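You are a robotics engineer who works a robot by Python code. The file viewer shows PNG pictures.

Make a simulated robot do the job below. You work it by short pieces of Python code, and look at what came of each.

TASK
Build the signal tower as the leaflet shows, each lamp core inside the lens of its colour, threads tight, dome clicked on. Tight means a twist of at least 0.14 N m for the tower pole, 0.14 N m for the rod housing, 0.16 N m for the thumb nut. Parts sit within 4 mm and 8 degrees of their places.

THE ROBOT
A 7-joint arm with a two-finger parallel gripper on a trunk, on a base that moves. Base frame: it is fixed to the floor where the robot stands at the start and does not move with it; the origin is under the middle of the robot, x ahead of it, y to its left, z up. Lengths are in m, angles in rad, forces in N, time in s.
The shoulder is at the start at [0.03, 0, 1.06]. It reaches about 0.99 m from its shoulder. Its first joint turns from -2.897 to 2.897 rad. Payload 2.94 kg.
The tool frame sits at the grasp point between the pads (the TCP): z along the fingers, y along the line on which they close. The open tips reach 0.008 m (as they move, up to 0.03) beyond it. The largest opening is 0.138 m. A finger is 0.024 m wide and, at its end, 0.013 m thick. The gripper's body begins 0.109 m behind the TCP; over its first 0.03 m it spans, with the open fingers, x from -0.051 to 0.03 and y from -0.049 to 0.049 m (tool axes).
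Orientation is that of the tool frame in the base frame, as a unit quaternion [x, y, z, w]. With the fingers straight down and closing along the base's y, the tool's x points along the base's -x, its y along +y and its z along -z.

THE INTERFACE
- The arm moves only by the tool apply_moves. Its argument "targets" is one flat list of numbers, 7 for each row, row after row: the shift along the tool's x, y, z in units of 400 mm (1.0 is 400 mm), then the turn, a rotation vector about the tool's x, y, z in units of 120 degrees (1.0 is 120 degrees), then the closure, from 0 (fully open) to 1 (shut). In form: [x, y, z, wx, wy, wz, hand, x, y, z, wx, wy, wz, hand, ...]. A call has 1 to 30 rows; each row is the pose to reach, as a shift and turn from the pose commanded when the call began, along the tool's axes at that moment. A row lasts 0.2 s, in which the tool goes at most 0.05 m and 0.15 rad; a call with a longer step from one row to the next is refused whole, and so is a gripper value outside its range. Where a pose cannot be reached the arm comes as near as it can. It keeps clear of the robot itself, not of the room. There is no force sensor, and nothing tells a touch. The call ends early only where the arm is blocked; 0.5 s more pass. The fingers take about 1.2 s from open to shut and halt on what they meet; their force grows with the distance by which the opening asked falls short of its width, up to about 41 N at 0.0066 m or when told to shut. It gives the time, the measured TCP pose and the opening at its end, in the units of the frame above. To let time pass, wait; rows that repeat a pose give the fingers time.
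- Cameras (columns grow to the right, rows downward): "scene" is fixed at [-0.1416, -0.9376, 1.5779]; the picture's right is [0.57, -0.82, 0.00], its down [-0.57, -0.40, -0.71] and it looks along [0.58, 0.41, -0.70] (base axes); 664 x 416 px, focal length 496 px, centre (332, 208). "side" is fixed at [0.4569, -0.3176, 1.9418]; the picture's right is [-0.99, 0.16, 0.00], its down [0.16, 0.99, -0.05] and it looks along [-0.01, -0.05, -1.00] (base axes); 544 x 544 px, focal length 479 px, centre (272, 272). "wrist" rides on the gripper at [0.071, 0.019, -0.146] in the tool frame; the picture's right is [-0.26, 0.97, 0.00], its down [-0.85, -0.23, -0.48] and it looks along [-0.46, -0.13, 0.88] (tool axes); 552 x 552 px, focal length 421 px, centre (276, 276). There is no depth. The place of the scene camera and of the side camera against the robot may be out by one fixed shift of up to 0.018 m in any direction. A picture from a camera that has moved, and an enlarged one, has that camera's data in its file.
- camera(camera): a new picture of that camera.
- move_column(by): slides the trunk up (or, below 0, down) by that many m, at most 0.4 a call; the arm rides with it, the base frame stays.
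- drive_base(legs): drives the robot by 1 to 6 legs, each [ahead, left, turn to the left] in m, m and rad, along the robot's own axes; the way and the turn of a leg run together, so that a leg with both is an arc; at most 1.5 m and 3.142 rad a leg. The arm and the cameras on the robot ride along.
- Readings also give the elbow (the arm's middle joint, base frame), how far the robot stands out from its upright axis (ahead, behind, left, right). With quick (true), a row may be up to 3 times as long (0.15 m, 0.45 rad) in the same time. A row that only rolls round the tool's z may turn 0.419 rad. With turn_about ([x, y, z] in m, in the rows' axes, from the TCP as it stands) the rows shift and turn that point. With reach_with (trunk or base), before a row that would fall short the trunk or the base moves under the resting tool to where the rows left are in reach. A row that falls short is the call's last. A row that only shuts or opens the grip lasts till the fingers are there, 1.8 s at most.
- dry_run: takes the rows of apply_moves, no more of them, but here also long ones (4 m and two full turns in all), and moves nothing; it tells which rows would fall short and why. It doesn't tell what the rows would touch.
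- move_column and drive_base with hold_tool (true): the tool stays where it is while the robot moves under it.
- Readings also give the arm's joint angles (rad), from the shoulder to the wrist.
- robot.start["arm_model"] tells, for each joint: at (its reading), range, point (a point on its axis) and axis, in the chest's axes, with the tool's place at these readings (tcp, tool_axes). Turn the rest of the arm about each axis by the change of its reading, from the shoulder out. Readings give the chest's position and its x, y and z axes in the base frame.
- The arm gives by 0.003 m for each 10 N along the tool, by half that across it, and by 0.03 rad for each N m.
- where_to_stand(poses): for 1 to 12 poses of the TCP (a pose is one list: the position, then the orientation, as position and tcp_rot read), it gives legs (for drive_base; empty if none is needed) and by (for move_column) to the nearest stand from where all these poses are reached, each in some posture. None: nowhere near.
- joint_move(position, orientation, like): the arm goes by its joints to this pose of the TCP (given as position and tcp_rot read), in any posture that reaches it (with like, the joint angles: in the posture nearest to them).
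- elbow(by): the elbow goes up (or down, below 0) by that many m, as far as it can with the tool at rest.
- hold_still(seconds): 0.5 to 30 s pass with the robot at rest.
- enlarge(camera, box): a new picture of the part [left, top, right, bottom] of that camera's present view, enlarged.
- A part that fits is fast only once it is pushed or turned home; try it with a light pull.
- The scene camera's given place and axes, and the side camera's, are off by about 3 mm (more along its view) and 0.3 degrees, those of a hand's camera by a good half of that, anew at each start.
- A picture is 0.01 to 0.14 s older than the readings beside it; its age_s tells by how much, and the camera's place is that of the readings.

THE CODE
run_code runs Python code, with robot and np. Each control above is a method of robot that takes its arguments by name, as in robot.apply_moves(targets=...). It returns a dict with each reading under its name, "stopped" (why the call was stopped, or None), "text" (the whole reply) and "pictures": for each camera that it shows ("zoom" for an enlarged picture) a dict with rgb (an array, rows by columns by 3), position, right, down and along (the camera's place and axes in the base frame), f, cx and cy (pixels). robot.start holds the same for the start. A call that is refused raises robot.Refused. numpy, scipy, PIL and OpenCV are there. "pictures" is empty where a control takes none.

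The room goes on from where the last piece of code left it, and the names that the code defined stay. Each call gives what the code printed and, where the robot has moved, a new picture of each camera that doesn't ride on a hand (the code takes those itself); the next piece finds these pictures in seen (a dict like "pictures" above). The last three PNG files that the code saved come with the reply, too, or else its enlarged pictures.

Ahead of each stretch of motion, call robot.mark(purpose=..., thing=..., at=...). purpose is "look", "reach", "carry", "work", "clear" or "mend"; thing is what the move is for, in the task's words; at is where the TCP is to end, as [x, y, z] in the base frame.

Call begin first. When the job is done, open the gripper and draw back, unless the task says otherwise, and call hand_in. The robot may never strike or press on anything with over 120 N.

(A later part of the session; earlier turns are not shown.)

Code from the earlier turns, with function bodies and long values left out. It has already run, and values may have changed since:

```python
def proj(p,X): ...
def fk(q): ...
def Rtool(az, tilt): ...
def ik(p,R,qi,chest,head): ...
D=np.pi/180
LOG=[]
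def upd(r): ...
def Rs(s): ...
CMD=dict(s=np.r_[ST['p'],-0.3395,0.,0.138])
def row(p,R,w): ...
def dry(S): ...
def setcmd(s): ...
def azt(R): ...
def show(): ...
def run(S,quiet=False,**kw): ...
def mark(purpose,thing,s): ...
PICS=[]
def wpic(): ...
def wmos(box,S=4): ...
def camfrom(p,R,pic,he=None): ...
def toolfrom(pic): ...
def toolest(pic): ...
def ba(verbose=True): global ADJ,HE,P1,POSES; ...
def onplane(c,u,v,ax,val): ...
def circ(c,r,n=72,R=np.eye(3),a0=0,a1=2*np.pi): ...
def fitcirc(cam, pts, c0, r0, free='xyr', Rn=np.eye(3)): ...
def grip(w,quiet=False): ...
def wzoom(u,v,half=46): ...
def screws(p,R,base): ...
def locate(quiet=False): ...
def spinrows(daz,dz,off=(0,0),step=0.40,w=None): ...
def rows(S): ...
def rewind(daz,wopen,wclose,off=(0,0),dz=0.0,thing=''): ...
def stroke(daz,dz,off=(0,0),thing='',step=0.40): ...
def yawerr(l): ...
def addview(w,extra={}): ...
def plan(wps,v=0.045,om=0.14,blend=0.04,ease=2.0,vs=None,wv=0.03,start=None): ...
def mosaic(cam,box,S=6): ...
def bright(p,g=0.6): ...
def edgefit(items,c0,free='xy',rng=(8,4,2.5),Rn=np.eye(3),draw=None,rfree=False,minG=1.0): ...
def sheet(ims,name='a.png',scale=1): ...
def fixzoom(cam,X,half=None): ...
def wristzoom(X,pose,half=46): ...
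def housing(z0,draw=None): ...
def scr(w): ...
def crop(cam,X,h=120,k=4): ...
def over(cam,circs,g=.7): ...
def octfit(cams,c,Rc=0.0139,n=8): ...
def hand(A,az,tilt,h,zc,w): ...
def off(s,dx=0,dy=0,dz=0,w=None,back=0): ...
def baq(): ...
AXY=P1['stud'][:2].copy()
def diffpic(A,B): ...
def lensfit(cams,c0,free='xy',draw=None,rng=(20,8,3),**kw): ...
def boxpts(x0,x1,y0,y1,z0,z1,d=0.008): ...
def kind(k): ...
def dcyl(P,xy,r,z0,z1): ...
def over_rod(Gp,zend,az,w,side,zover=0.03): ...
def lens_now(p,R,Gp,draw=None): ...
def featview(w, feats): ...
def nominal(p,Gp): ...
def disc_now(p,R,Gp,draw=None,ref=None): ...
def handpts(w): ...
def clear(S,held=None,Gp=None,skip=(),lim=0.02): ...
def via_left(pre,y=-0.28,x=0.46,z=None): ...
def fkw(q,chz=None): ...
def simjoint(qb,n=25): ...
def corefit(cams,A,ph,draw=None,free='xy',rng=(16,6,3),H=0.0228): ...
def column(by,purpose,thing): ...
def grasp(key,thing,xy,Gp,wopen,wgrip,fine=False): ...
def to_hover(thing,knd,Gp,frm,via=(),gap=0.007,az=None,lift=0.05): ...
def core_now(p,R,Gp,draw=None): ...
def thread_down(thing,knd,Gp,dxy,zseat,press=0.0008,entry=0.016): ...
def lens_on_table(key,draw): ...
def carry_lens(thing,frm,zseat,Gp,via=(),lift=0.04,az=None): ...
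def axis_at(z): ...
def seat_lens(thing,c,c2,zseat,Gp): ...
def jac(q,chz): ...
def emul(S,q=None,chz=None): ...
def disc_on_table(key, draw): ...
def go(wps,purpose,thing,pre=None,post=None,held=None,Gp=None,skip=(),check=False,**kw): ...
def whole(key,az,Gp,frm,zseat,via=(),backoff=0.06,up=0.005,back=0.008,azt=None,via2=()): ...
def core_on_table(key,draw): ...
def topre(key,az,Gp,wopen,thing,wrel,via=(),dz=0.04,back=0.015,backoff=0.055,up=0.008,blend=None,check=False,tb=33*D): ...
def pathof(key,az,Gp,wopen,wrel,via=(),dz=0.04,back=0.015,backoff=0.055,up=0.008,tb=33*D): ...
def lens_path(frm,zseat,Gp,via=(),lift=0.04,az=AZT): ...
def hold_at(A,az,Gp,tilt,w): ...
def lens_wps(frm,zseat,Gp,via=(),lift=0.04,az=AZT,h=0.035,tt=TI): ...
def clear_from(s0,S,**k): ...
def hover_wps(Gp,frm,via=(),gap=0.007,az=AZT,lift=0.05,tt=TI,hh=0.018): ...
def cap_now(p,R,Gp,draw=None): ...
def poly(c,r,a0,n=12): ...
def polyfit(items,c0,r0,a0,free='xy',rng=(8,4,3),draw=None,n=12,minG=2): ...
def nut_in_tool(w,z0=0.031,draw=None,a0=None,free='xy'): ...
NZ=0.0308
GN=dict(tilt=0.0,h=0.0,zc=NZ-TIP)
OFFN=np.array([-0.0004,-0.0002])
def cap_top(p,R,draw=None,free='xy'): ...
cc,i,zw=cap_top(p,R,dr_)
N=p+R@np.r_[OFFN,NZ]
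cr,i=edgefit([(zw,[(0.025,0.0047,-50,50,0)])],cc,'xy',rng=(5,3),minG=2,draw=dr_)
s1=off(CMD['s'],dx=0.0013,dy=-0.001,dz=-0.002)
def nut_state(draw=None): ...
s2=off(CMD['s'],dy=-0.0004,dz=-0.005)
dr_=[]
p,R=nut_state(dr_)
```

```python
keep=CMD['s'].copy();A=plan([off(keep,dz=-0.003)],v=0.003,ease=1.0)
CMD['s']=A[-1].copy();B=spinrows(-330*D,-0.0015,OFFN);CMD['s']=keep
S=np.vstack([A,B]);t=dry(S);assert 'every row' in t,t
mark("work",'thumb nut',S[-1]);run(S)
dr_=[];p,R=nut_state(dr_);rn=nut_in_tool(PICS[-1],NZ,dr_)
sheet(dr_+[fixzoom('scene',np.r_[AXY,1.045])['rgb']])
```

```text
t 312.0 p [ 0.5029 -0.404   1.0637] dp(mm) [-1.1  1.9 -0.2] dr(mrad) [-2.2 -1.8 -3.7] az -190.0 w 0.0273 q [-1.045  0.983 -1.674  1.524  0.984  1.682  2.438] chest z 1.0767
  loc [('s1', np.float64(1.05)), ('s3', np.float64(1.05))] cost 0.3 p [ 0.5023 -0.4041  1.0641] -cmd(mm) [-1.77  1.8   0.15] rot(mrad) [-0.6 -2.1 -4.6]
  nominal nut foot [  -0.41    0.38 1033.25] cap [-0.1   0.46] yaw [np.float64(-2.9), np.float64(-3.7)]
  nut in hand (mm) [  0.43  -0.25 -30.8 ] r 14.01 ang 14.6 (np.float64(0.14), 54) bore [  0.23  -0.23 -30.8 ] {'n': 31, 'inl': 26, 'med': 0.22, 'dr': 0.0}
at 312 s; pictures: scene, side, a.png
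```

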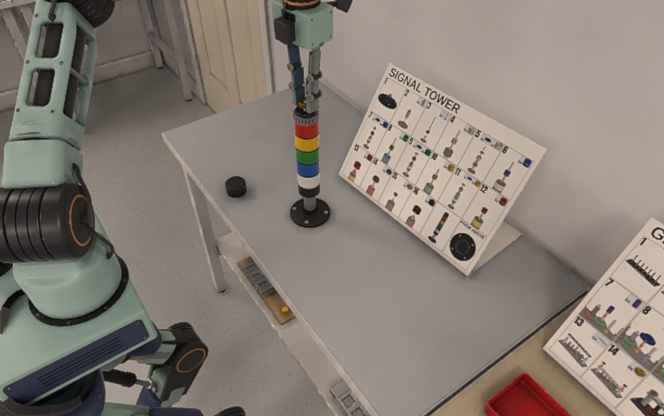

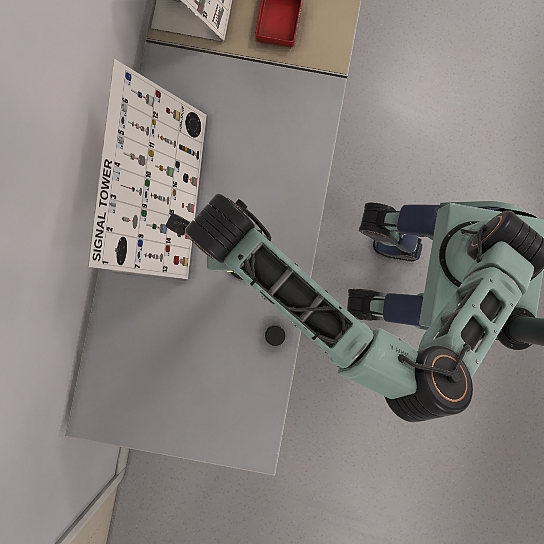

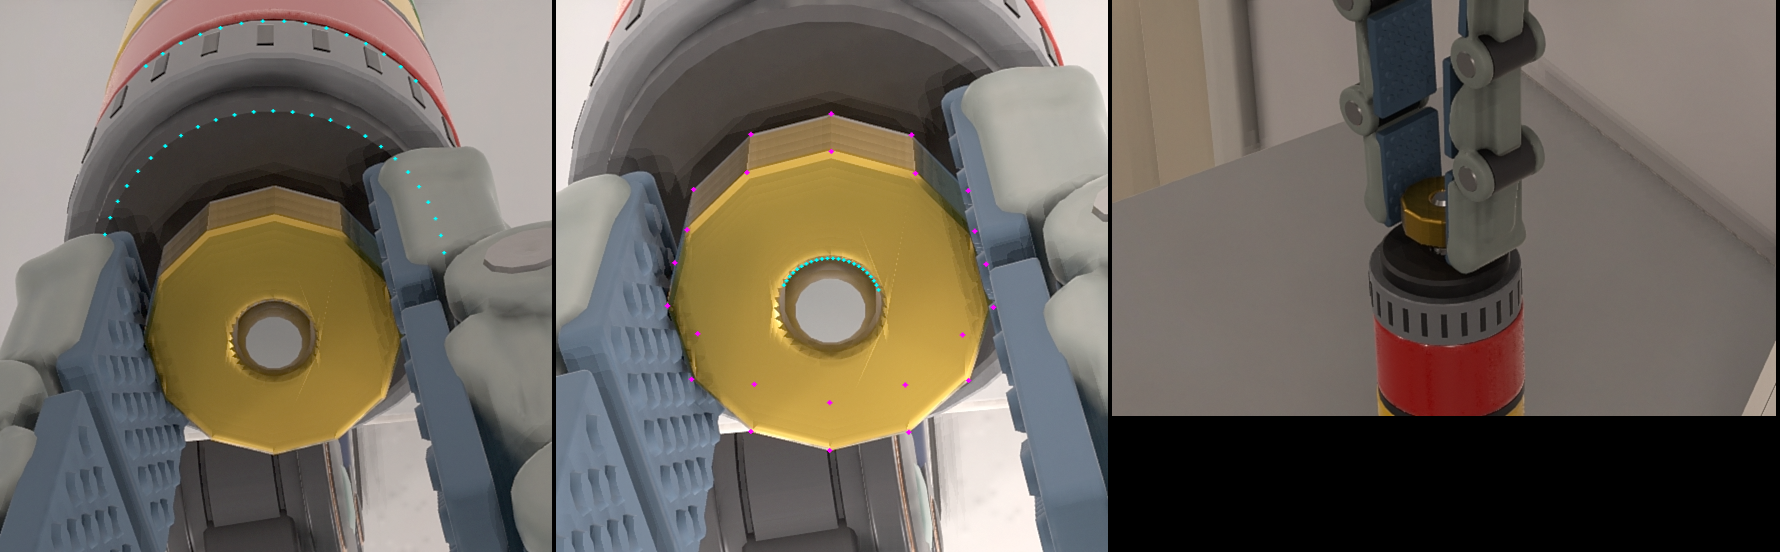

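```python
def rodtip(w,draw=None):
    R0=Rtool(0,0);p0=np.zeros(3);c=camfrom(p0,R0,w,HE);zn=camfrom(p0,R0,wzoom(*proj(c,[0,0,-NZ+.014]),46),HE)
    r=polyfit([(zn,[(0.0135,0,130,230),(0.004,0,-50,50)])],[0.0004,-0.0002,-NZ],0.01397,15*D,rng=(16,7,4))
    # ray through the rod tip's centre, met with the nut's axis
    ct,i=edgefit([(zn,[(0.0,0.003,0,356,0)])],r[0]+[0,0,0.015],'xy',rng=(14,6,3),minG=3,rfree=True,draw=draw)
    d=ct-zn['position'];t=((r[0][:2]-zn['position'][:2])@d[:2])/(d[:2]@d[:2]);X=zn['position']+t*d
    print('  nut',(r[0]*1e3).round(2),'ang',round(r[2]/D,1),'rod tip over nut foot (mm)',round((X[2]-r[0][2])*1e3,2),i);return X[2]-r[0][2]
h1=rodtip(PICS[-1])
def turn(daz,dzr,dzs,wopen=0.037,wclose=0.0225,back=330):
    keep=CMD['s'].copy();s0=off(keep,w=wopen);CMD['s']=s0.copy();A=spinrows(back*D,dzr,OFFN);s1=off(A[-1],w=wclose)
    CMD['s']=s1.copy();B=spinrows(daz*D,dzs,OFFN);CMD['s']=keep
    t=dry(np.vstack([s0,A,s1]));assert 'every row' in t,t
    mark("work",'thumb nut',A[-1]);run(np.vstack([s0,A,s1]))
    t=dry(B);assert 'every row' in t,t
    mark("work",'thumb nut',B[-1]);run(B)
turn(-330,0.0015,-0.002)
dr_=[];p,R=nut_state(dr_);h2=rodtip(PICS[-1],dr_)
sheet(dr_+[fixzoom('scene',np.r_[AXY,1.045])['rgb']])
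```

```text
nut [  0.44  -0.25 -30.8 ] ang 14.6 rod tip over nut foot (mm) 14.34 {'n': 89, 'inl': 89, 'med': 0.21, 'dr': np.float64(-0.02)}
t 316.9 p [ 0.5036 -0.4062  1.0638] dp(mm) [-0.2 -0.2 -1.6] dr(mrad) [-1.9  0.7  0.2] az 140.0 w 0.0273 q [-0.572  0.379 -0.532  1.52   0.192  1.297 -2.761] chest z 1.0752
t 320.8 p [ 0.5034 -0.4031  1.0628] dp(mm) [-0.6  2.8 -0.6] dr(mrad) [-5.8  2.5 -1.7] az -190.0 w 0.0273 q [-1.047  0.988 -1.677  1.525  0.988  1.681  2.436] chest z 1.0754
  loc [('s1', np.float64(1.04)), ('s3', np.float64(1.04))] cost 0.8 p [ 0.5034 -0.4038  1.0624] -cmd(mm) [-0.67  2.08 -1.04] rot(mrad) [-4.9  0.2 -1.9]
  nominal nut foot [   0.62    0.53 1031.56] cap [0.5  0.69] yaw [np.float64(-0.9), np.float64(-1.7)]
  nut [  1.06  -0.29 -30.8 ] ang 14.4 rod tip over nut foot (mm) 15.52 {'n': 88, 'inl': 88, 'med': 0.21, 'dr': np.float64(0.0)}
at 321 s; pictures: scene, side, a.png
```

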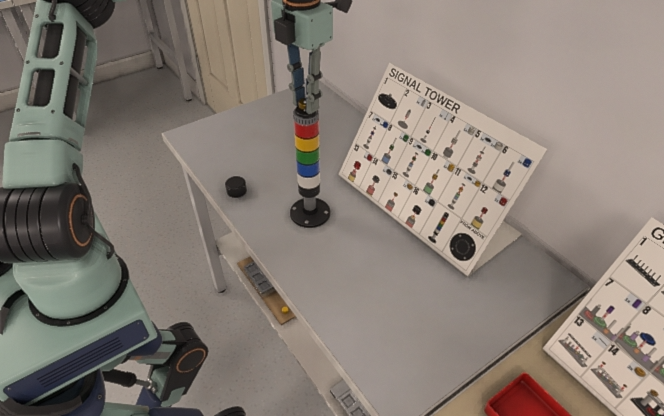

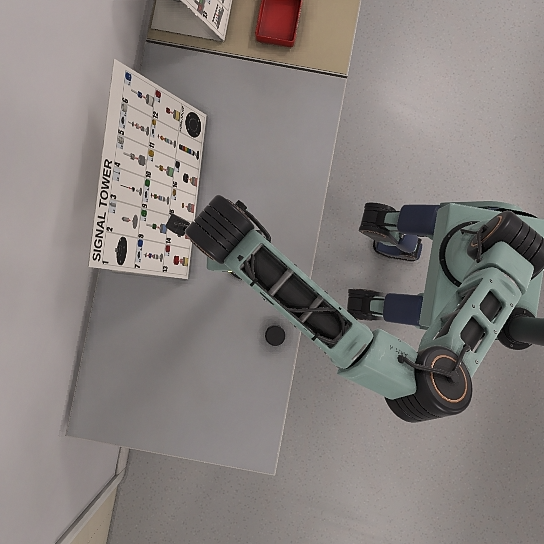

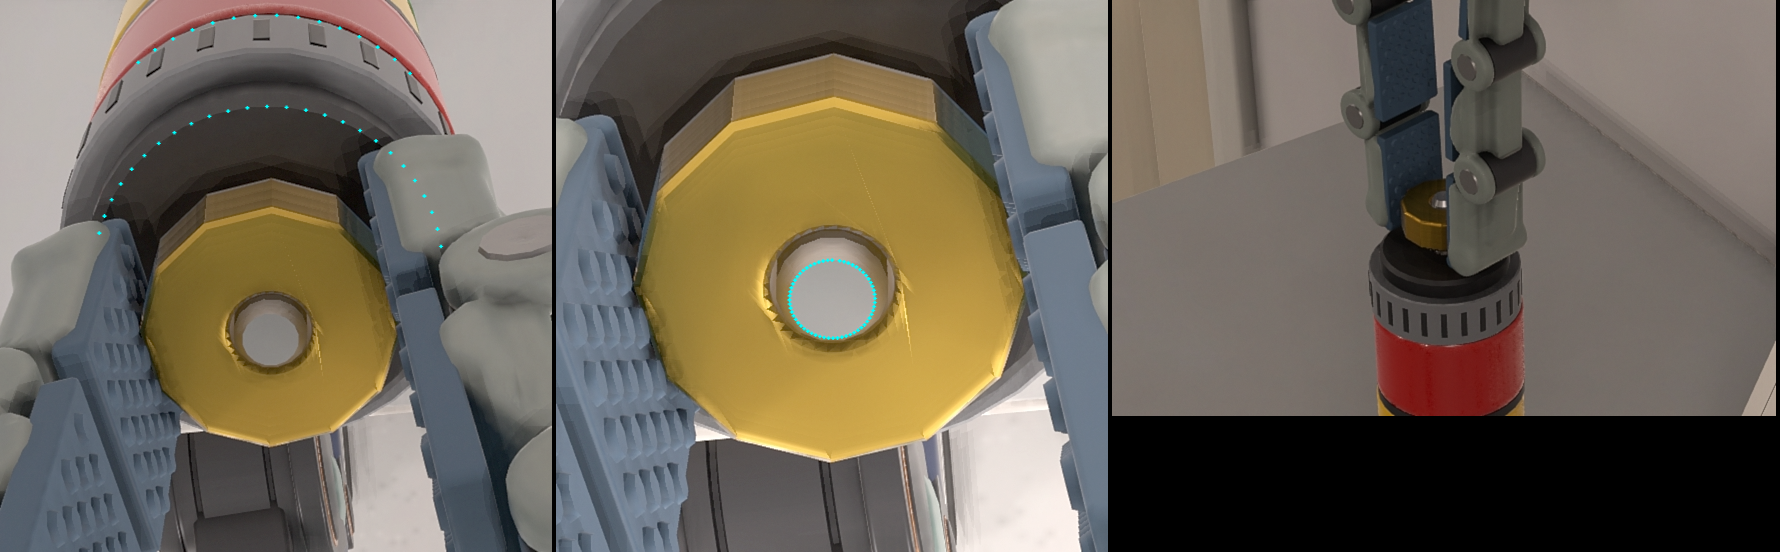

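```python
turn(-330,0.0008,-0.0017)
dr_=[];p,R=nut_state(dr_);h3=rodtip(PICS[-1],dr_)
sheet(dr_+[fixzoom('scene',np.r_[AXY,1.045])['rgb']])
```

```text
t 325.7 p [ 0.5037 -0.4032  1.0636] dp(mm) [-0.1  2.8 -0.6] dr(mrad) [-4.4 -0.5  2.1] az 140.0 w 0.0273 q [-0.562  0.377 -0.517  1.524  0.187  1.292 -2.756] chest z 1.075
t 329.5 p [ 0.5029 -0.4031  1.0621] dp(mm) [-1.1  2.8 -0.4] dr(mrad) [-6.3 -3.5  2.3] az -190.0 w 0.0273 q [-1.049  0.979 -1.669  1.529  0.979  1.67   2.435] chest z 1.0744
  loc [('s1', np.float64(1.05)), ('s3', np.float64(1.04))] cost 0.1 p [ 0.5033 -0.4037  1.0621] -cmd(mm) [-0.77  2.12 -0.42] rot(mrad) [-5.4 -2.1  1.6]
  nominal nut foot [   0.6     0.55 1031.27] cap [-0.   0.9] yaw [np.float64(2.3), np.float64(2.3)]
  nut [  1.23  -0.28 -30.8 ] ang 14.3 rod tip over nut foot (mm) 14.97 {'n': 82, 'inl': 75, 'med': 0.3, 'dr': np.float64(0.99)}
at 330 s; pictures: scene, side, a.png
```

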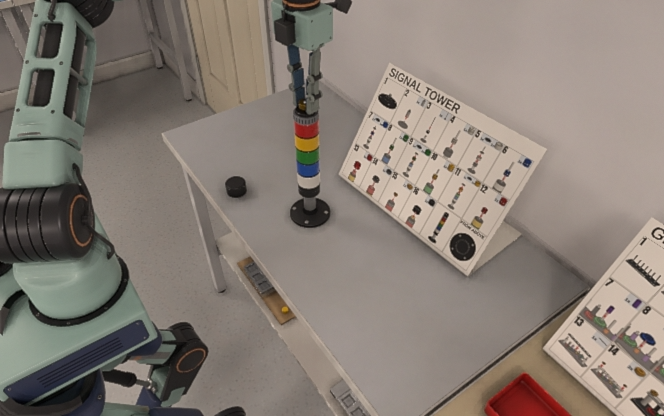

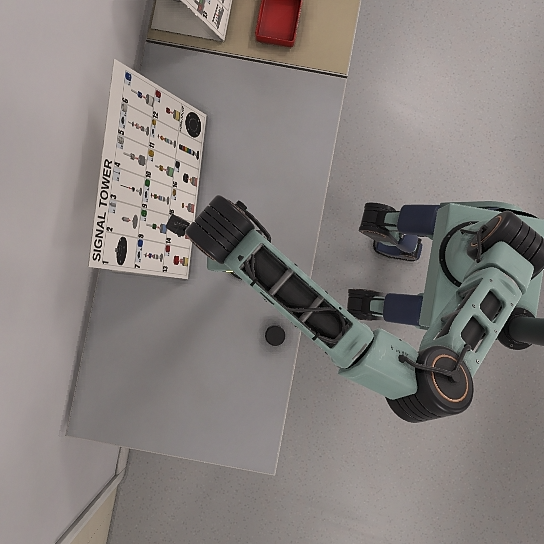

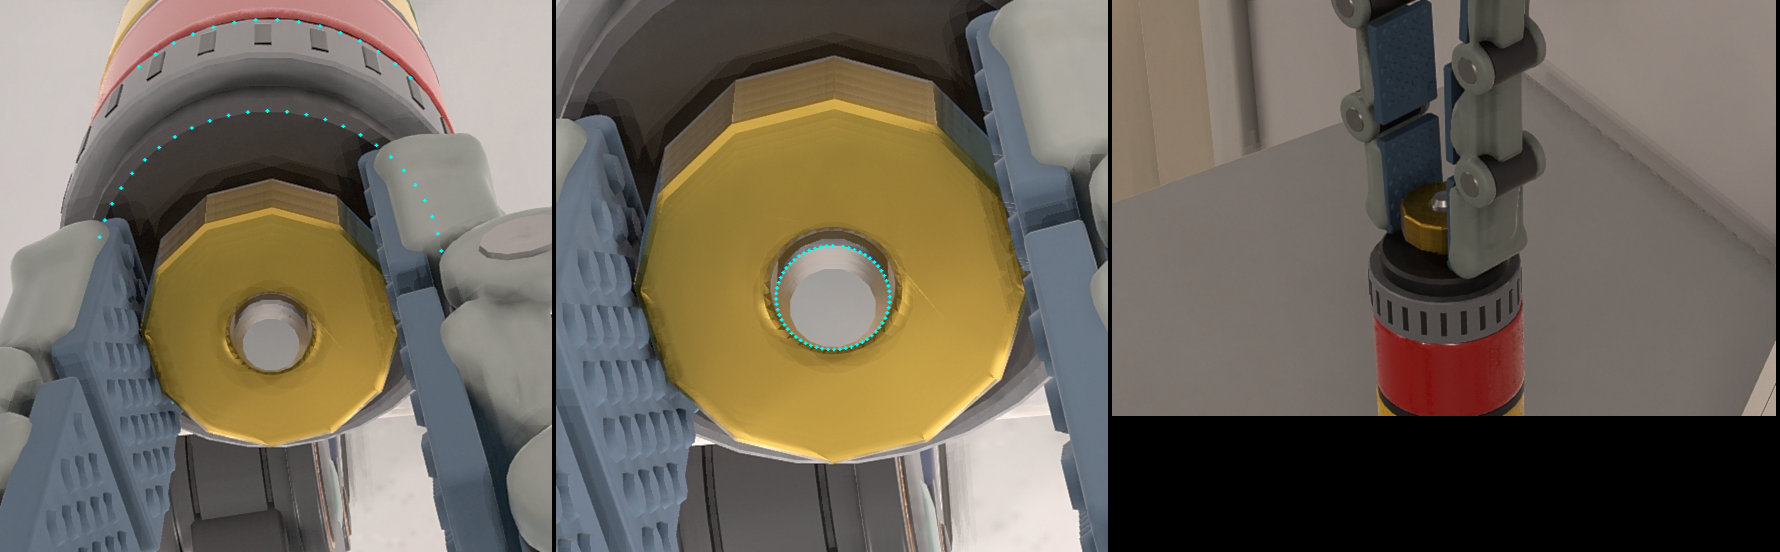

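```python
def rodtip(w,draw=None,h0=0.0165):
    R0=Rtool(0,0);p0=np.zeros(3);c=camfrom(p0,R0,w,HE);zn=camfrom(p0,R0,wzoom(*proj(c,[0,0,-NZ+.014]),46),HE)
    r=polyfit([(zn,[(0.0135,0,130,230),(0.004,0,-50,50)])],[0.0008,-0.0002,-NZ],0.01397,15*D,rng=(16,7,4))
    ct,i=edgefit([(zn,[(0.0,0.003,0,356,0)])],r[0]+[0,0,h0],'xy',rng=(6,4,3),minG=3,draw=draw)
    d=ct-zn['position'];t=((r[0][:2]-zn['position'][:2])@d[:2])/(d[:2]@d[:2]);X=zn['position']+t*d
    print('  nut',(r[0]*1e3).round(2),'r',round(r[1]*1e3,2),'ang',round(r[2]/D,1),'rod tip over nut foot (mm)',round((X[2]-r[0][2])*1e3,2),i);return X[2]-r[0][2]
dr_=[];h3=rodtip(PICS[-1],dr_)
z=fixzoom('scene',np.r_[AXY,1.035]);sheet(dr_+[bright(crop(z,np.r_[AXY,1.035],90,3),.6)['rgb']],scale=1.3)
```

```text
nut [  1.23  -0.27 -30.8 ] r 14.04 ang 14.4 rod tip over nut foot (mm) 16.66 {'n': 81, 'inl': 70, 'med': 0.28, 'dr': 0.0}
at 330 s; pictures: a.png
```

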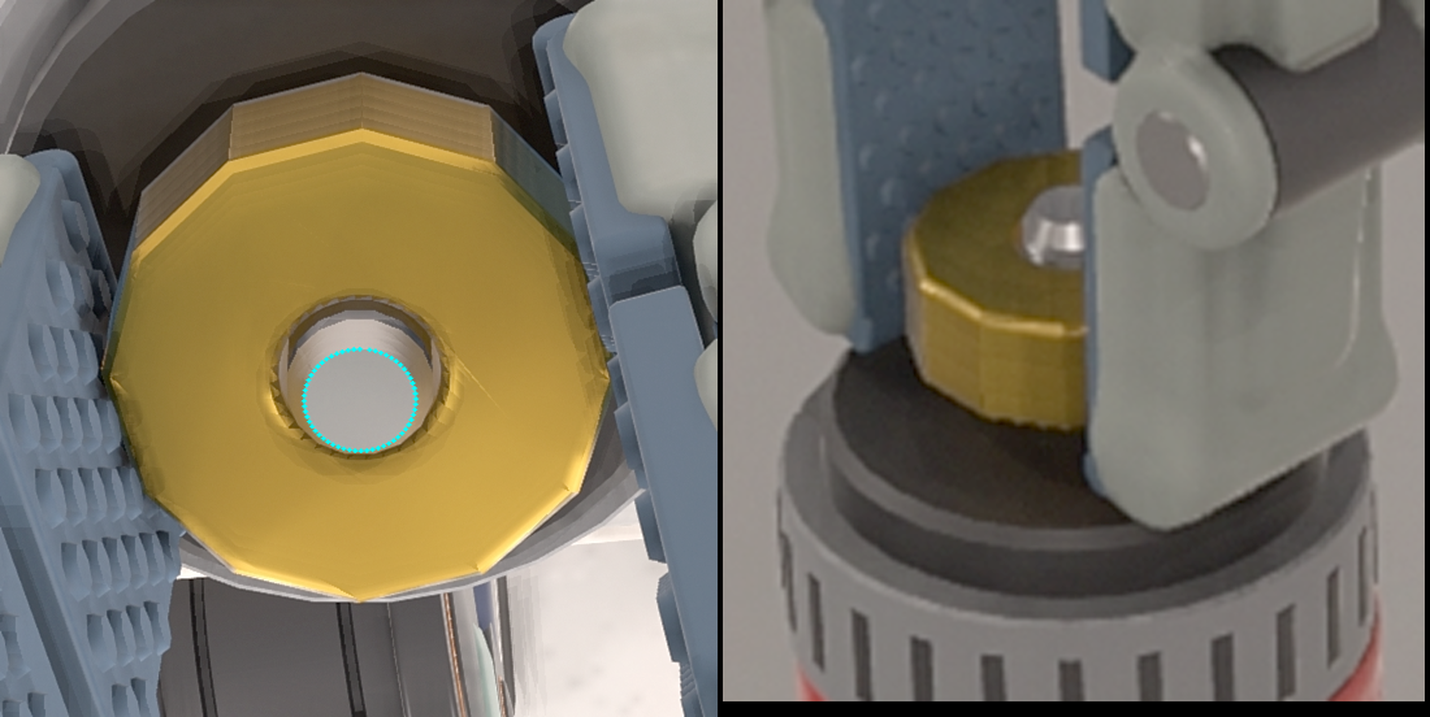

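```python
turn(-150,0.0008,-0.0008,wclose=0.0232,back=330)
dr_=[];p,R=nut_state(dr_);h4=rodtip(PICS[-1],dr_,0.017)
print([(round(l[0][3]/D),[e.round(1)[2] for e in yawerr(l)]) for l in LOG[-8:]])
sheet(dr_+[fixzoom('scene',np.r_[AXY,1.045])['rgb']])
```

```text
t 334.8 p [ 0.5024 -0.4043  1.063 ] dp(mm) [-1.4  1.7 -0.3] dr(mrad) [-2.6 -1.2  4. ] az 140.0 w 0.0273 q [-0.578  0.379 -0.536  1.525  0.195  1.292 -2.766] chest z 1.0745
t 337.0 p [ 0.5024 -0.4038  1.0616] dp(mm) [-0.9  1.5 -0.9] dr(mrad) [ 1.6 -4.2  2.3] az -10.0 w 0.0273 q [-0.911  0.525 -1.059  1.534  0.466  1.351 -0.354] chest z 1.0755
  loc [('s2', np.float64(1.04)), ('s4', np.float64(1.03))] cost 0.1 p [ 0.5018 -0.4043  1.0617] -cmd(mm) [-1.5   1.08 -0.79] rot(mrad) [ 1.2 -4.5  1.1]
  nominal nut foot [  -0.07   -0.29 1030.92] cap [-0.6   0.23] yaw [np.float64(0.8), np.float64(2.3)]
  nut [  0.46  -0.21 -30.8 ] r 13.98 ang 14.2 rod tip over nut foot (mm) 17.24 {'n': 88, 'inl': 87, 'med': 0.25, 'dr': 0.0}
[(140, [np.float64(-3.2), np.float64(-4.2)]), (-190, [np.float64(-2.9), np.float64(-3.7)]), (140, [np.float64(-0.5), np.float64(0.2)]), (-190, [np.float64(-0.9), np.float64(-1.7)]), (140, [np.float64(-0.9), np.float64(2.1)]), (-190, [np.float64(2.3), np.float64(2.3)]), (140, [np.float64(5.0), np.float64(4.0)]), (-10, [np.float64(0.8), np.float64(2.3)])]
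at 337 s; pictures: scene, side, a.png
```

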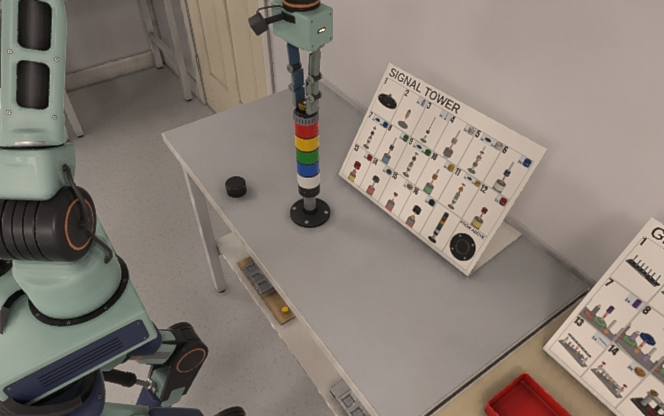

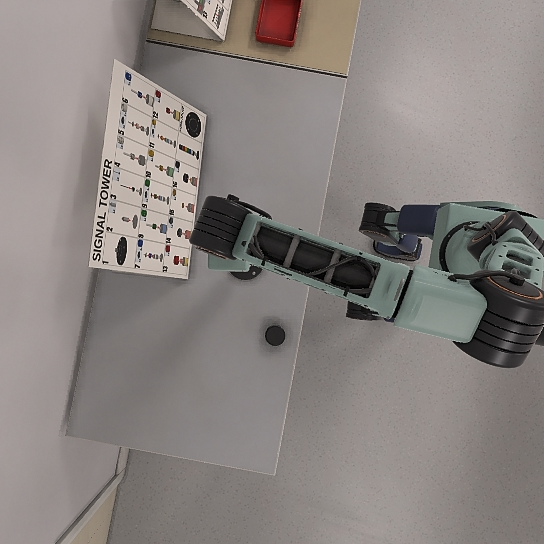

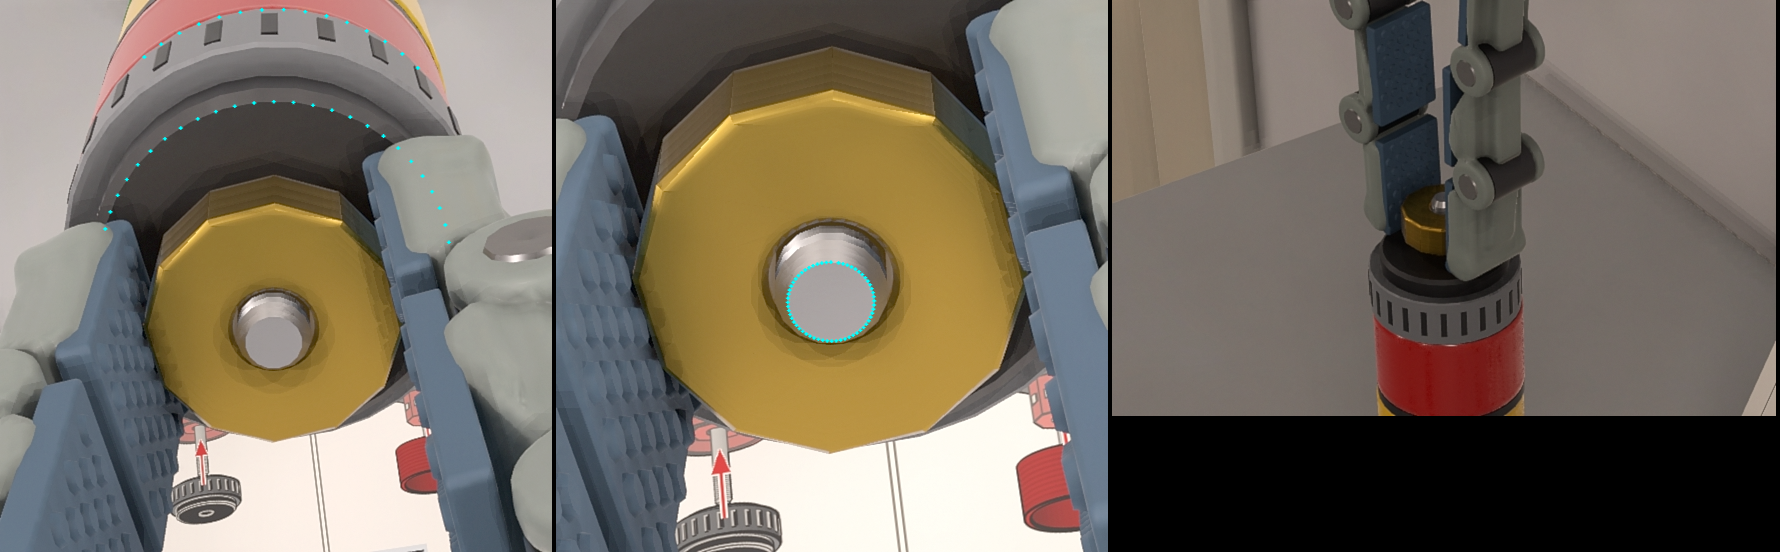

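```python
stroke(-110*D,-0.0004,OFFN,'thumb nut',step=0.3)
dr_=[];p,R=nut_state(dr_);h5=rodtip(PICS[-1],dr_,0.0176)
sheet(dr_+[fixzoom('scene',np.r_[AXY,1.045])['rgb']])
```

```text
t 339.0 p [ 0.5029 -0.4036  1.0612] dp(mm) [-1.1  1.8 -0.9] dr(mrad) [0.  0.  1.8] az -120.0 w 0.0273 q [-1.049  0.796 -1.473  1.532  0.792  1.525  1.332] chest z 1.0754
  loc [('s1', np.float64(1.05)), ('s2', np.float64(1.01)), ('s3', np.float64(1.04))] cost 1.0 p [ 0.5027 -0.4039  1.0612] -cmd(mm) [-1.3   1.5  -0.93] rot(mrad) [-1.7 -1.9  0.7]
  nominal nut foot [   0.06    0.05 1030.37] cap [0.09 0.68] yaw [np.float64(-0.1), np.float64(1.8)]
  nut [  0.45  -0.22 -30.8 ] r 13.97 ang 14.4 rod tip over nut foot (mm) 17.55 {'n': 89, 'inl': 89, 'med': 0.27, 'dr': 0.0}
at 339 s; pictures: scene, side, a.png
```

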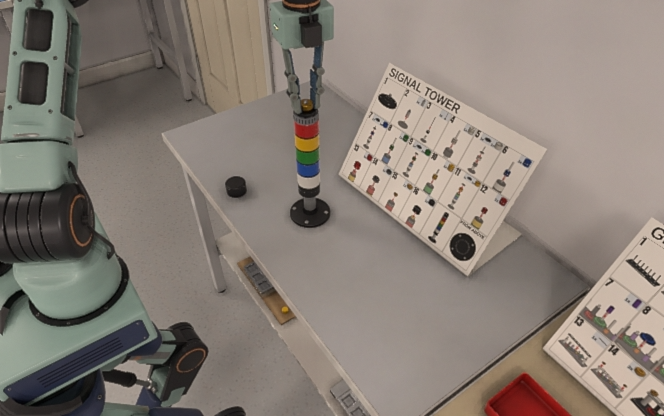

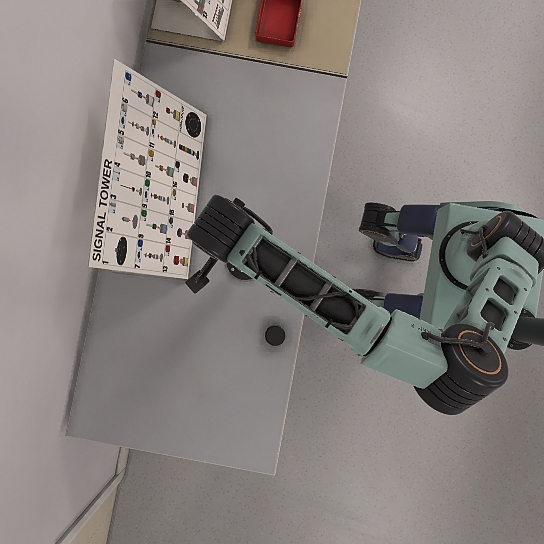

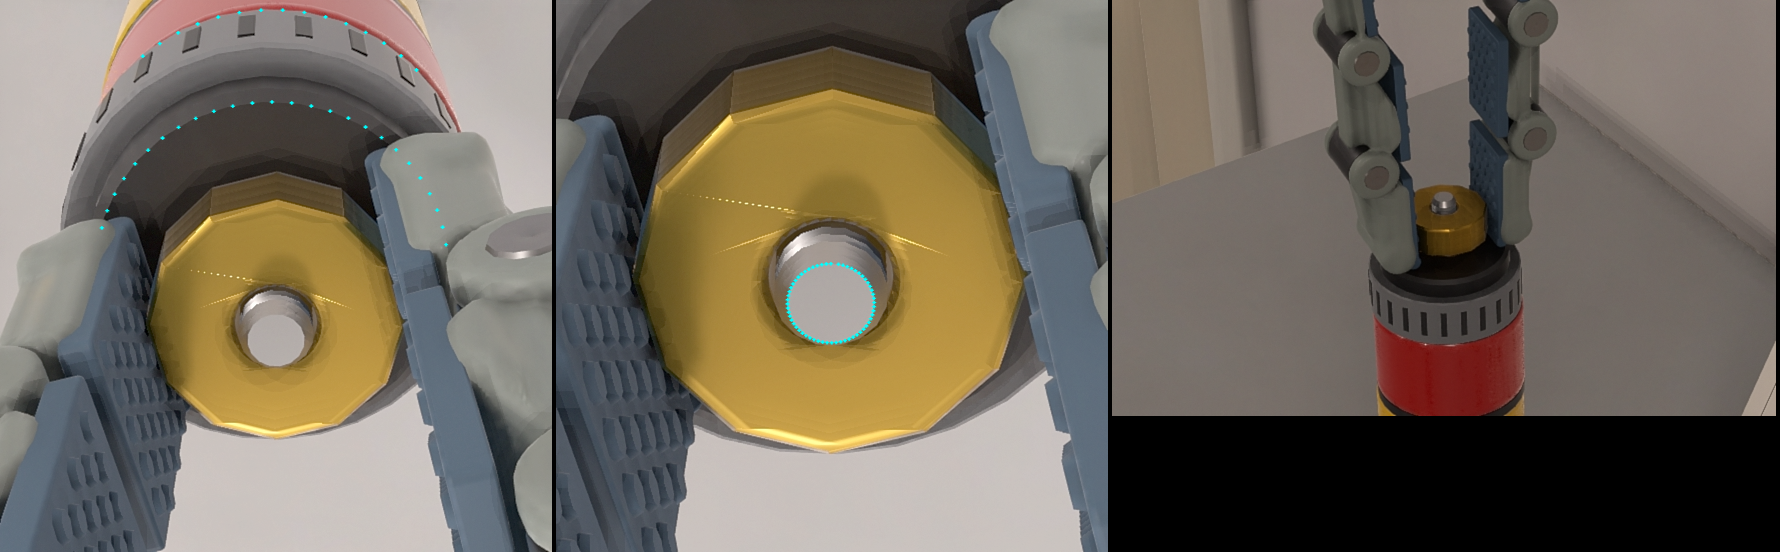

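```python
stroke(-95*D,-0.0003,OFFN,'thumb nut',step=0.3)
dr_=[];p,R=nut_state(dr_);h6=rodtip(PICS[-1],dr_,0.0178)
sheet(dr_+[fixzoom('scene',np.r_[AXY,1.045])['rgb']])
```

```text
t 340.9 p [ 0.5037 -0.4044  1.0604] dp(mm) [-0.2  1.6 -1.4] dr(mrad) [-5.  -2.6  1.5] az -215.0 w 0.0273 q [-1.04   1.044 -1.73   1.532  1.042  1.723  2.836] chest z 1.0758
  loc [('s1', np.float64(1.04)), ('s3', np.float64(1.06)), ('s4', np.float64(1.03))] cost 1.7 p [ 0.5023 -0.4045  1.0609] -cmd(mm) [-1.54  1.5  -0.88] rot(mrad) [-3.3 -2.5  0.2]
  nominal nut foot [  -0.16   -0.   1030.12] cap [-0.23  0.12] yaw [np.float64(1.8), np.float64(1.5)]
  nut [  0.43  -0.21 -30.8 ] r 13.98 ang 14.4 rod tip over nut foot (mm) 17.84 {'n': 89, 'inl': 88, 'med': 0.25, 'dr': 0.0}
at 341 s; pictures: scene, side, a.png
```

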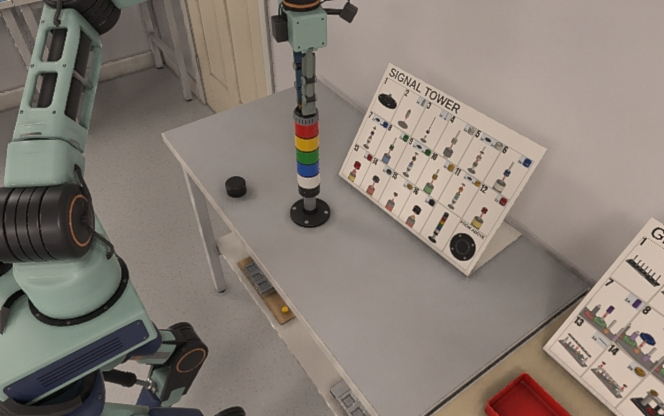

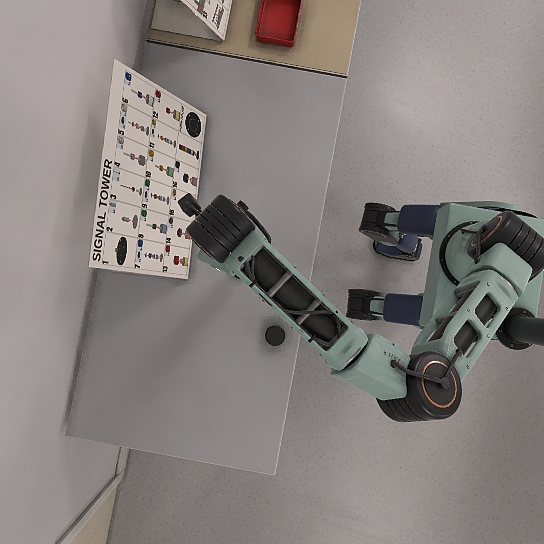

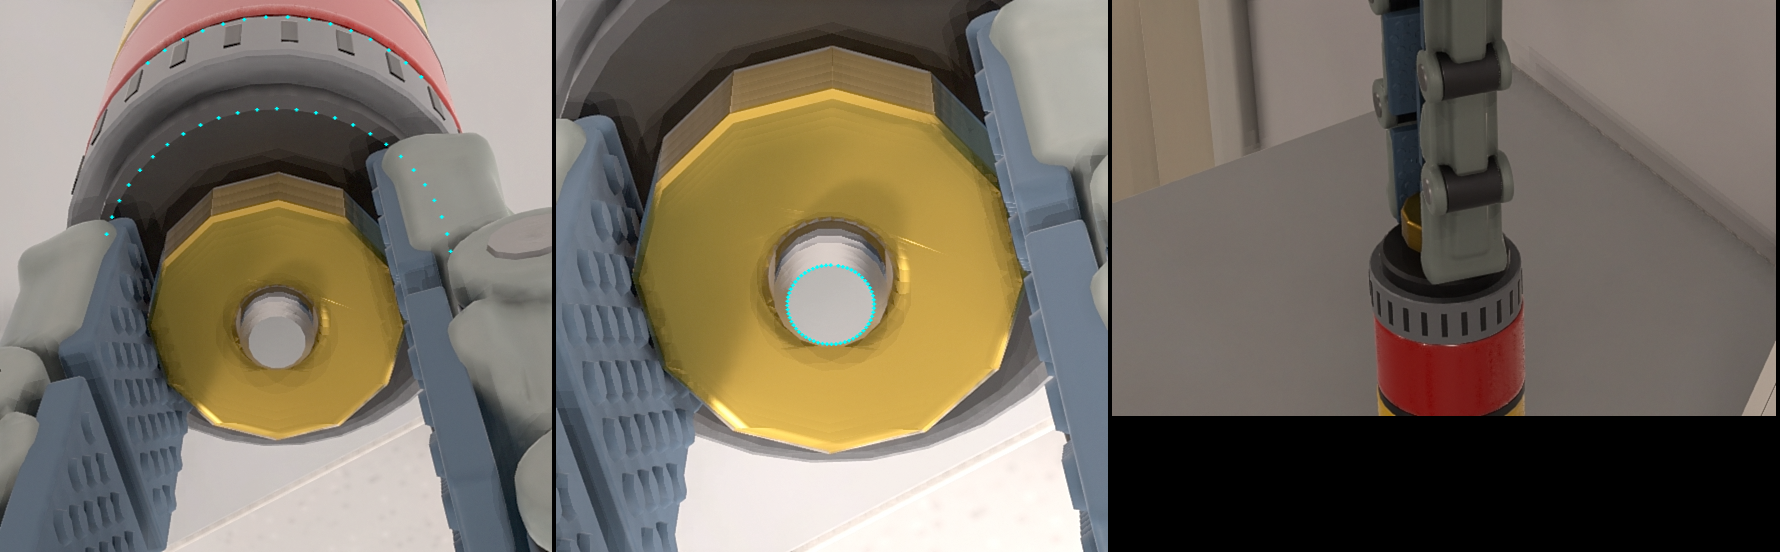

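```python
turn(-125,0.0002,-0.0003,wclose=0.0232,back=270)
dr_=[];p,R=nut_state(dr_);h7=rodtip(PICS[-1],dr_,0.0181)
print([(round(l[0][3]/D),[float(e.round(1)[2]) for e in yawerr(l)]) for l in LOG[-6:]])
sheet(dr_+[fixzoom('scene',np.r_[AXY,1.045])['rgb']])
```

```text
t 345.4 p [ 0.5031 -0.4031  1.0592] dp(mm) [-0.2  2.7 -2.8] dr(mrad) [-2.7  0.9  4.9] az 55.0 w 0.0273 q [-0.759  0.435 -0.798  1.532  0.314  1.309 -1.374] chest z 1.0753
t 347.5 p [ 0.5035 -0.4031  1.0588] dp(mm) [-0.2  2.1 -2.9] dr(mrad) [ 3.3 -2.3  1.9] az -70.0 w 0.0273 q [-1.002  0.658 -1.283  1.531  0.635  1.429  0.567] chest z 1.0758
  loc [('s1', np.float64(1.05)), ('s2', np.float64(1.03))] cost 0.9 p [ 0.5028 -0.404   1.0597] -cmd(mm) [-0.96  1.12 -2.01] rot(mrad) [3.6 0.4 2. ]
  nominal nut foot [   0.33   -0.17 1028.89] cap [0.38 0.67] yaw [np.float64(2.9), np.float64(1.9)]
  nut [  0.76  -0.31 -30.8 ] r 14.06 ang 14.6 rod tip over nut foot (mm) 18.2 {'n': 87, 'inl': 87, 'med': 0.23, 'dr': 0.0}
[(140, [5.0, 4.0]), (-10, [0.8, 2.3]), (-120, [-0.1, 1.8]), (-215, [1.8, 1.5]), (55, [3.1, 4.9]), (-70, [2.9, 1.9])]
at 347 s; pictures: scene, side, a.png
```

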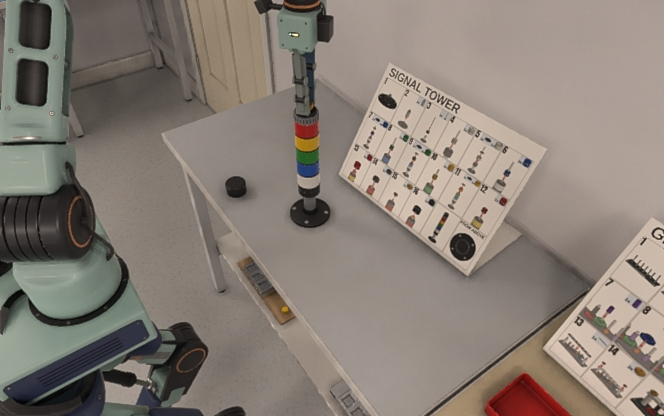

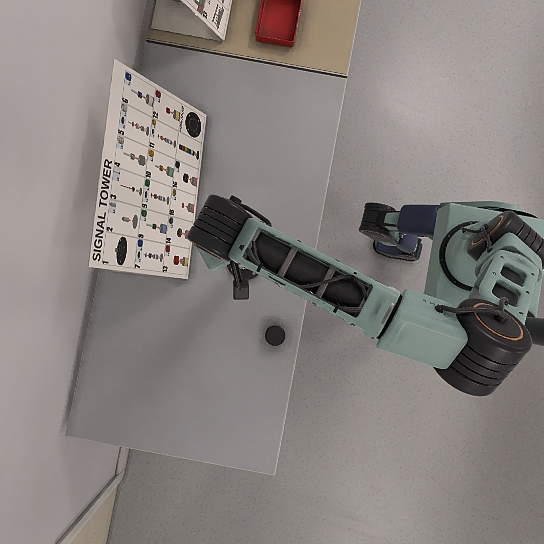

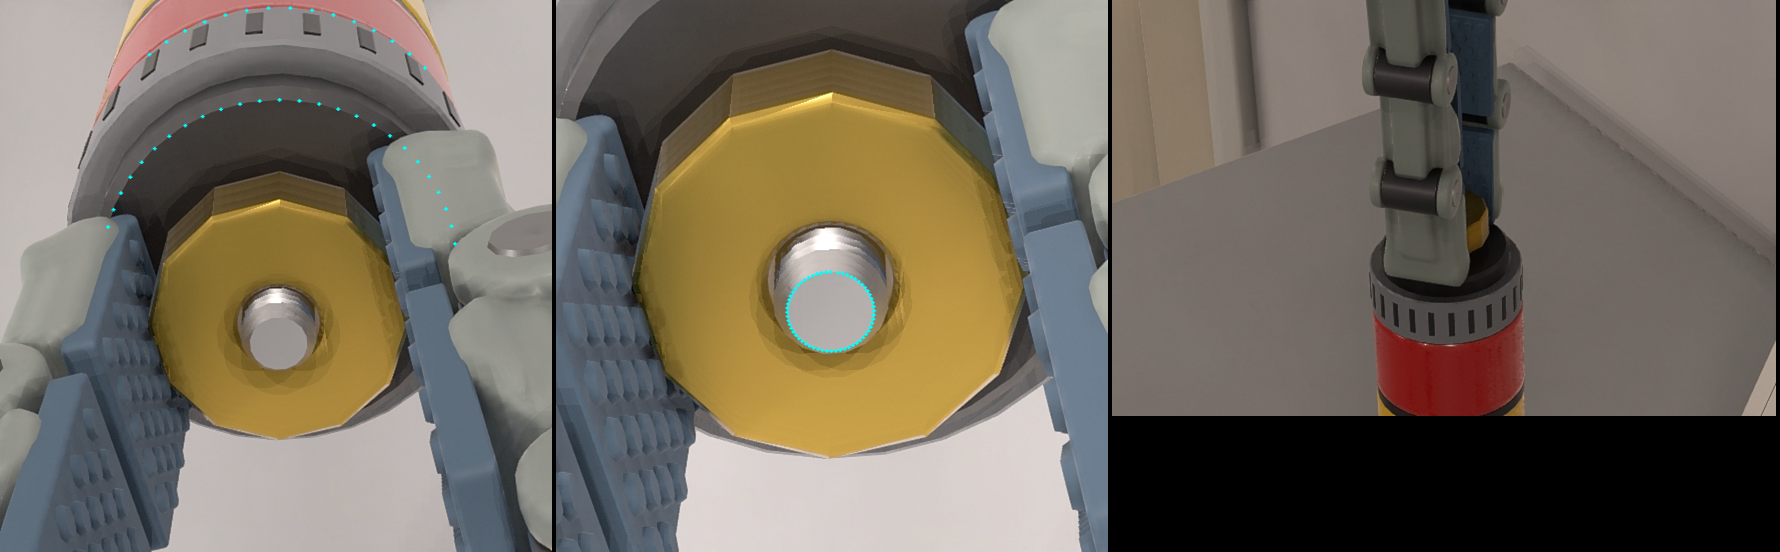

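```python
stroke(-130*D,0.0,OFFN,'thumb nut',step=0.3)
dr_=[];p,R=nut_state(dr_);h8=rodtip(PICS[-1],dr_,0.0184)
print([(round(l[0][3]/D),[float(e.round(1)[2]) for e in yawerr(l)]) for l in LOG[-6:]])
sheet(dr_+[fixzoom('scene',np.r_[AXY,1.045])['rgb']])
```

```text
t 349.7 p [ 0.5041 -0.405   1.0597] dp(mm) [ 0.1  0.9 -2. ] dr(mrad) [-2.3 -1.6  1.3] az -200.0 w 0.0273 q [-1.044  1.005 -1.688  1.534  1.005  1.688  2.594] chest z 1.076
  loc [('s1', np.float64(1.05)), ('s3', np.float64(1.04))] cost 0.6 p [ 0.5027 -0.4047  1.0599] -cmd(mm) [-1.31  1.18 -1.82] rot(mrad) [-0.3 -2.   1.8]
  nominal nut foot [   0.06   -0.23 1029.08] cap [ 0.23 -0.01] yaw [np.float64(1.1), np.float64(1.3)]
  nut [  0.84  -0.24 -30.8 ] r 14.02 ang 11.8 rod tip over nut foot (mm) 18.29 {'n': 84, 'inl': 78, 'med': 0.25, 'dr': 0.0}
[(-10, [0.8, 2.3]), (-120, [-0.1, 1.8]), (-215, [1.8, 1.5]), (55, [3.1, 4.9]), (-70, [2.9, 1.9]), (-200, [1.1, 1.3])]
at 350 s; pictures: scene, side, a.png
```

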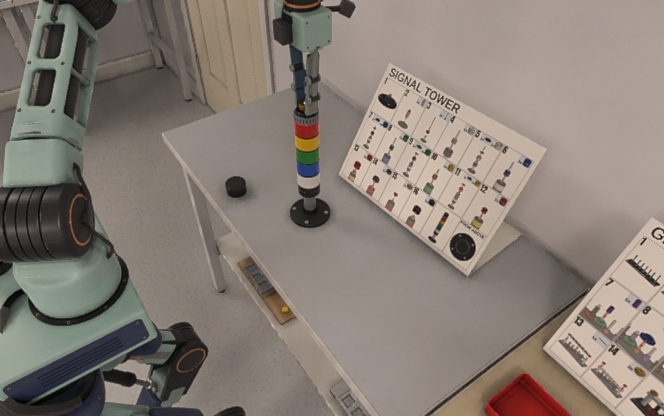

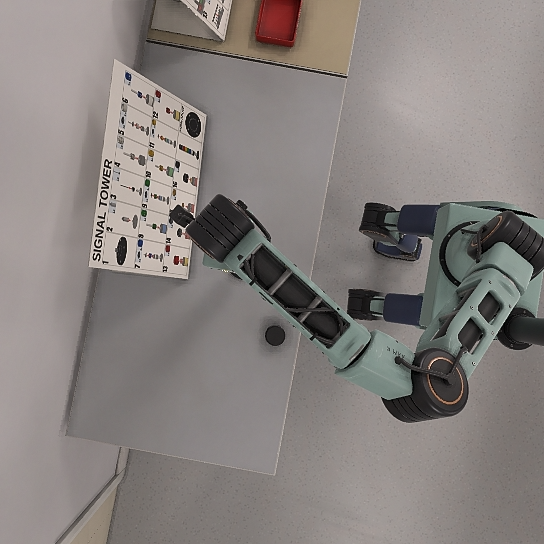

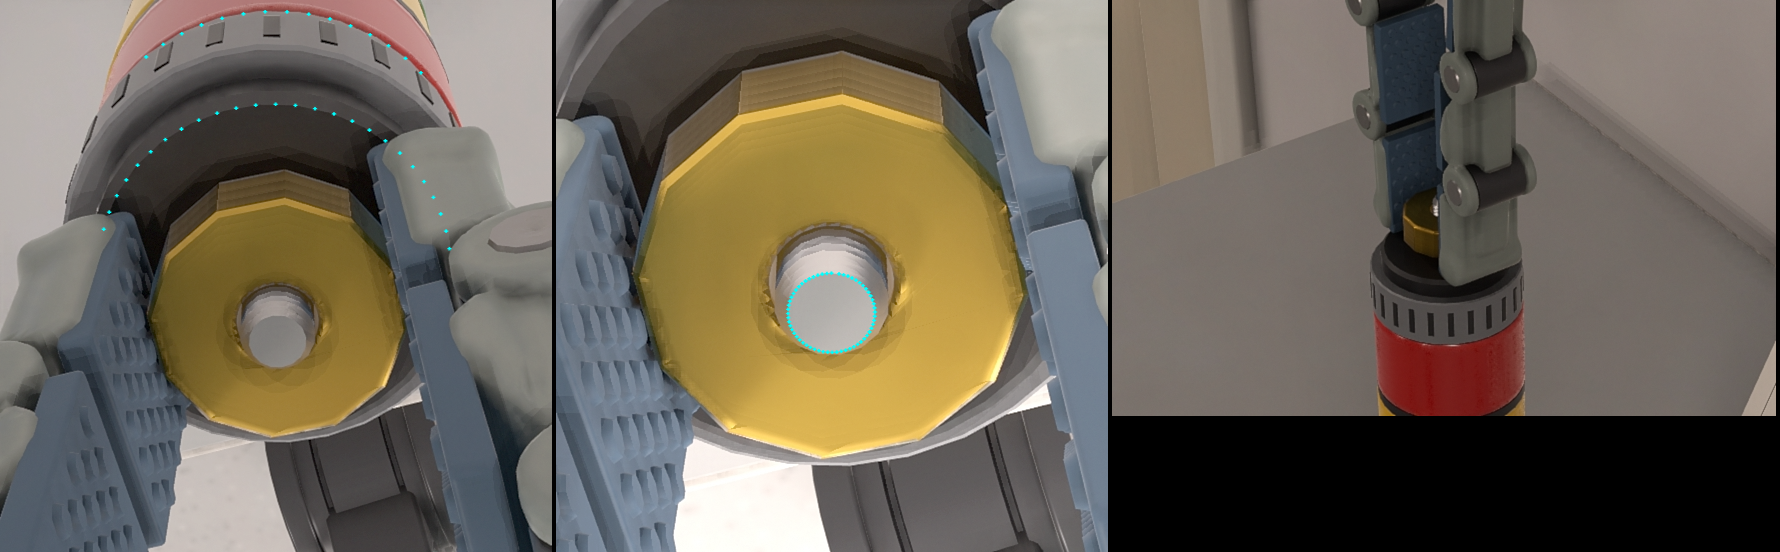

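```python
stroke(-9*D,0.0,OFFN,'thumb nut',step=0.08)
dr_=[];p,R=nut_state(dr_);h9=rodtip(PICS[-1],dr_,0.0184);wa=PICS[-1]
print([(round(l[0][3]/D),[float(e.round(1)[2]) for e in yawerr(l)],l[3][6]) for l in LOG[-3:]])
sheet(dr_)
```

```text
t 350.8 p [ 0.5042 -0.405   1.0596] dp(mm) [ 0.3  1.  -2.1] dr(mrad) [-1.  -3.9 10.8] az -209.0 w 0.0276 q [-1.04   1.03  -1.716  1.532  1.031  1.712  2.728] chest z 1.0749
  loc [('s1', np.float64(1.04)), ('s3', np.float64(1.06))] cost 1.2 p [ 0.503  -0.4049  1.06  ] -cmd(mm) [-0.9   1.04 -1.72] rot(mrad) [ 0.3 -2.6 10.6]
  nominal nut foot [   0.47   -0.36 1029.18] cap [0.28 0.04] yaw [np.float64(10.6), np.float64(10.8)]
  nut [  1.2   -0.25 -30.8 ] r 14.03 ang 19.9 rod tip over nut foot (mm) 18.28 {'n': 88, 'inl': 84, 'med': 0.26, 'dr': 0.0}
[(-70, [2.9, 1.9], np.float64(0.567)), (-200, [1.1, 1.3], np.float64(2.594)), (-209, [10.6, 10.8], np.float64(2.728))]
at 351 s; pictures: scene, side, a.png
```

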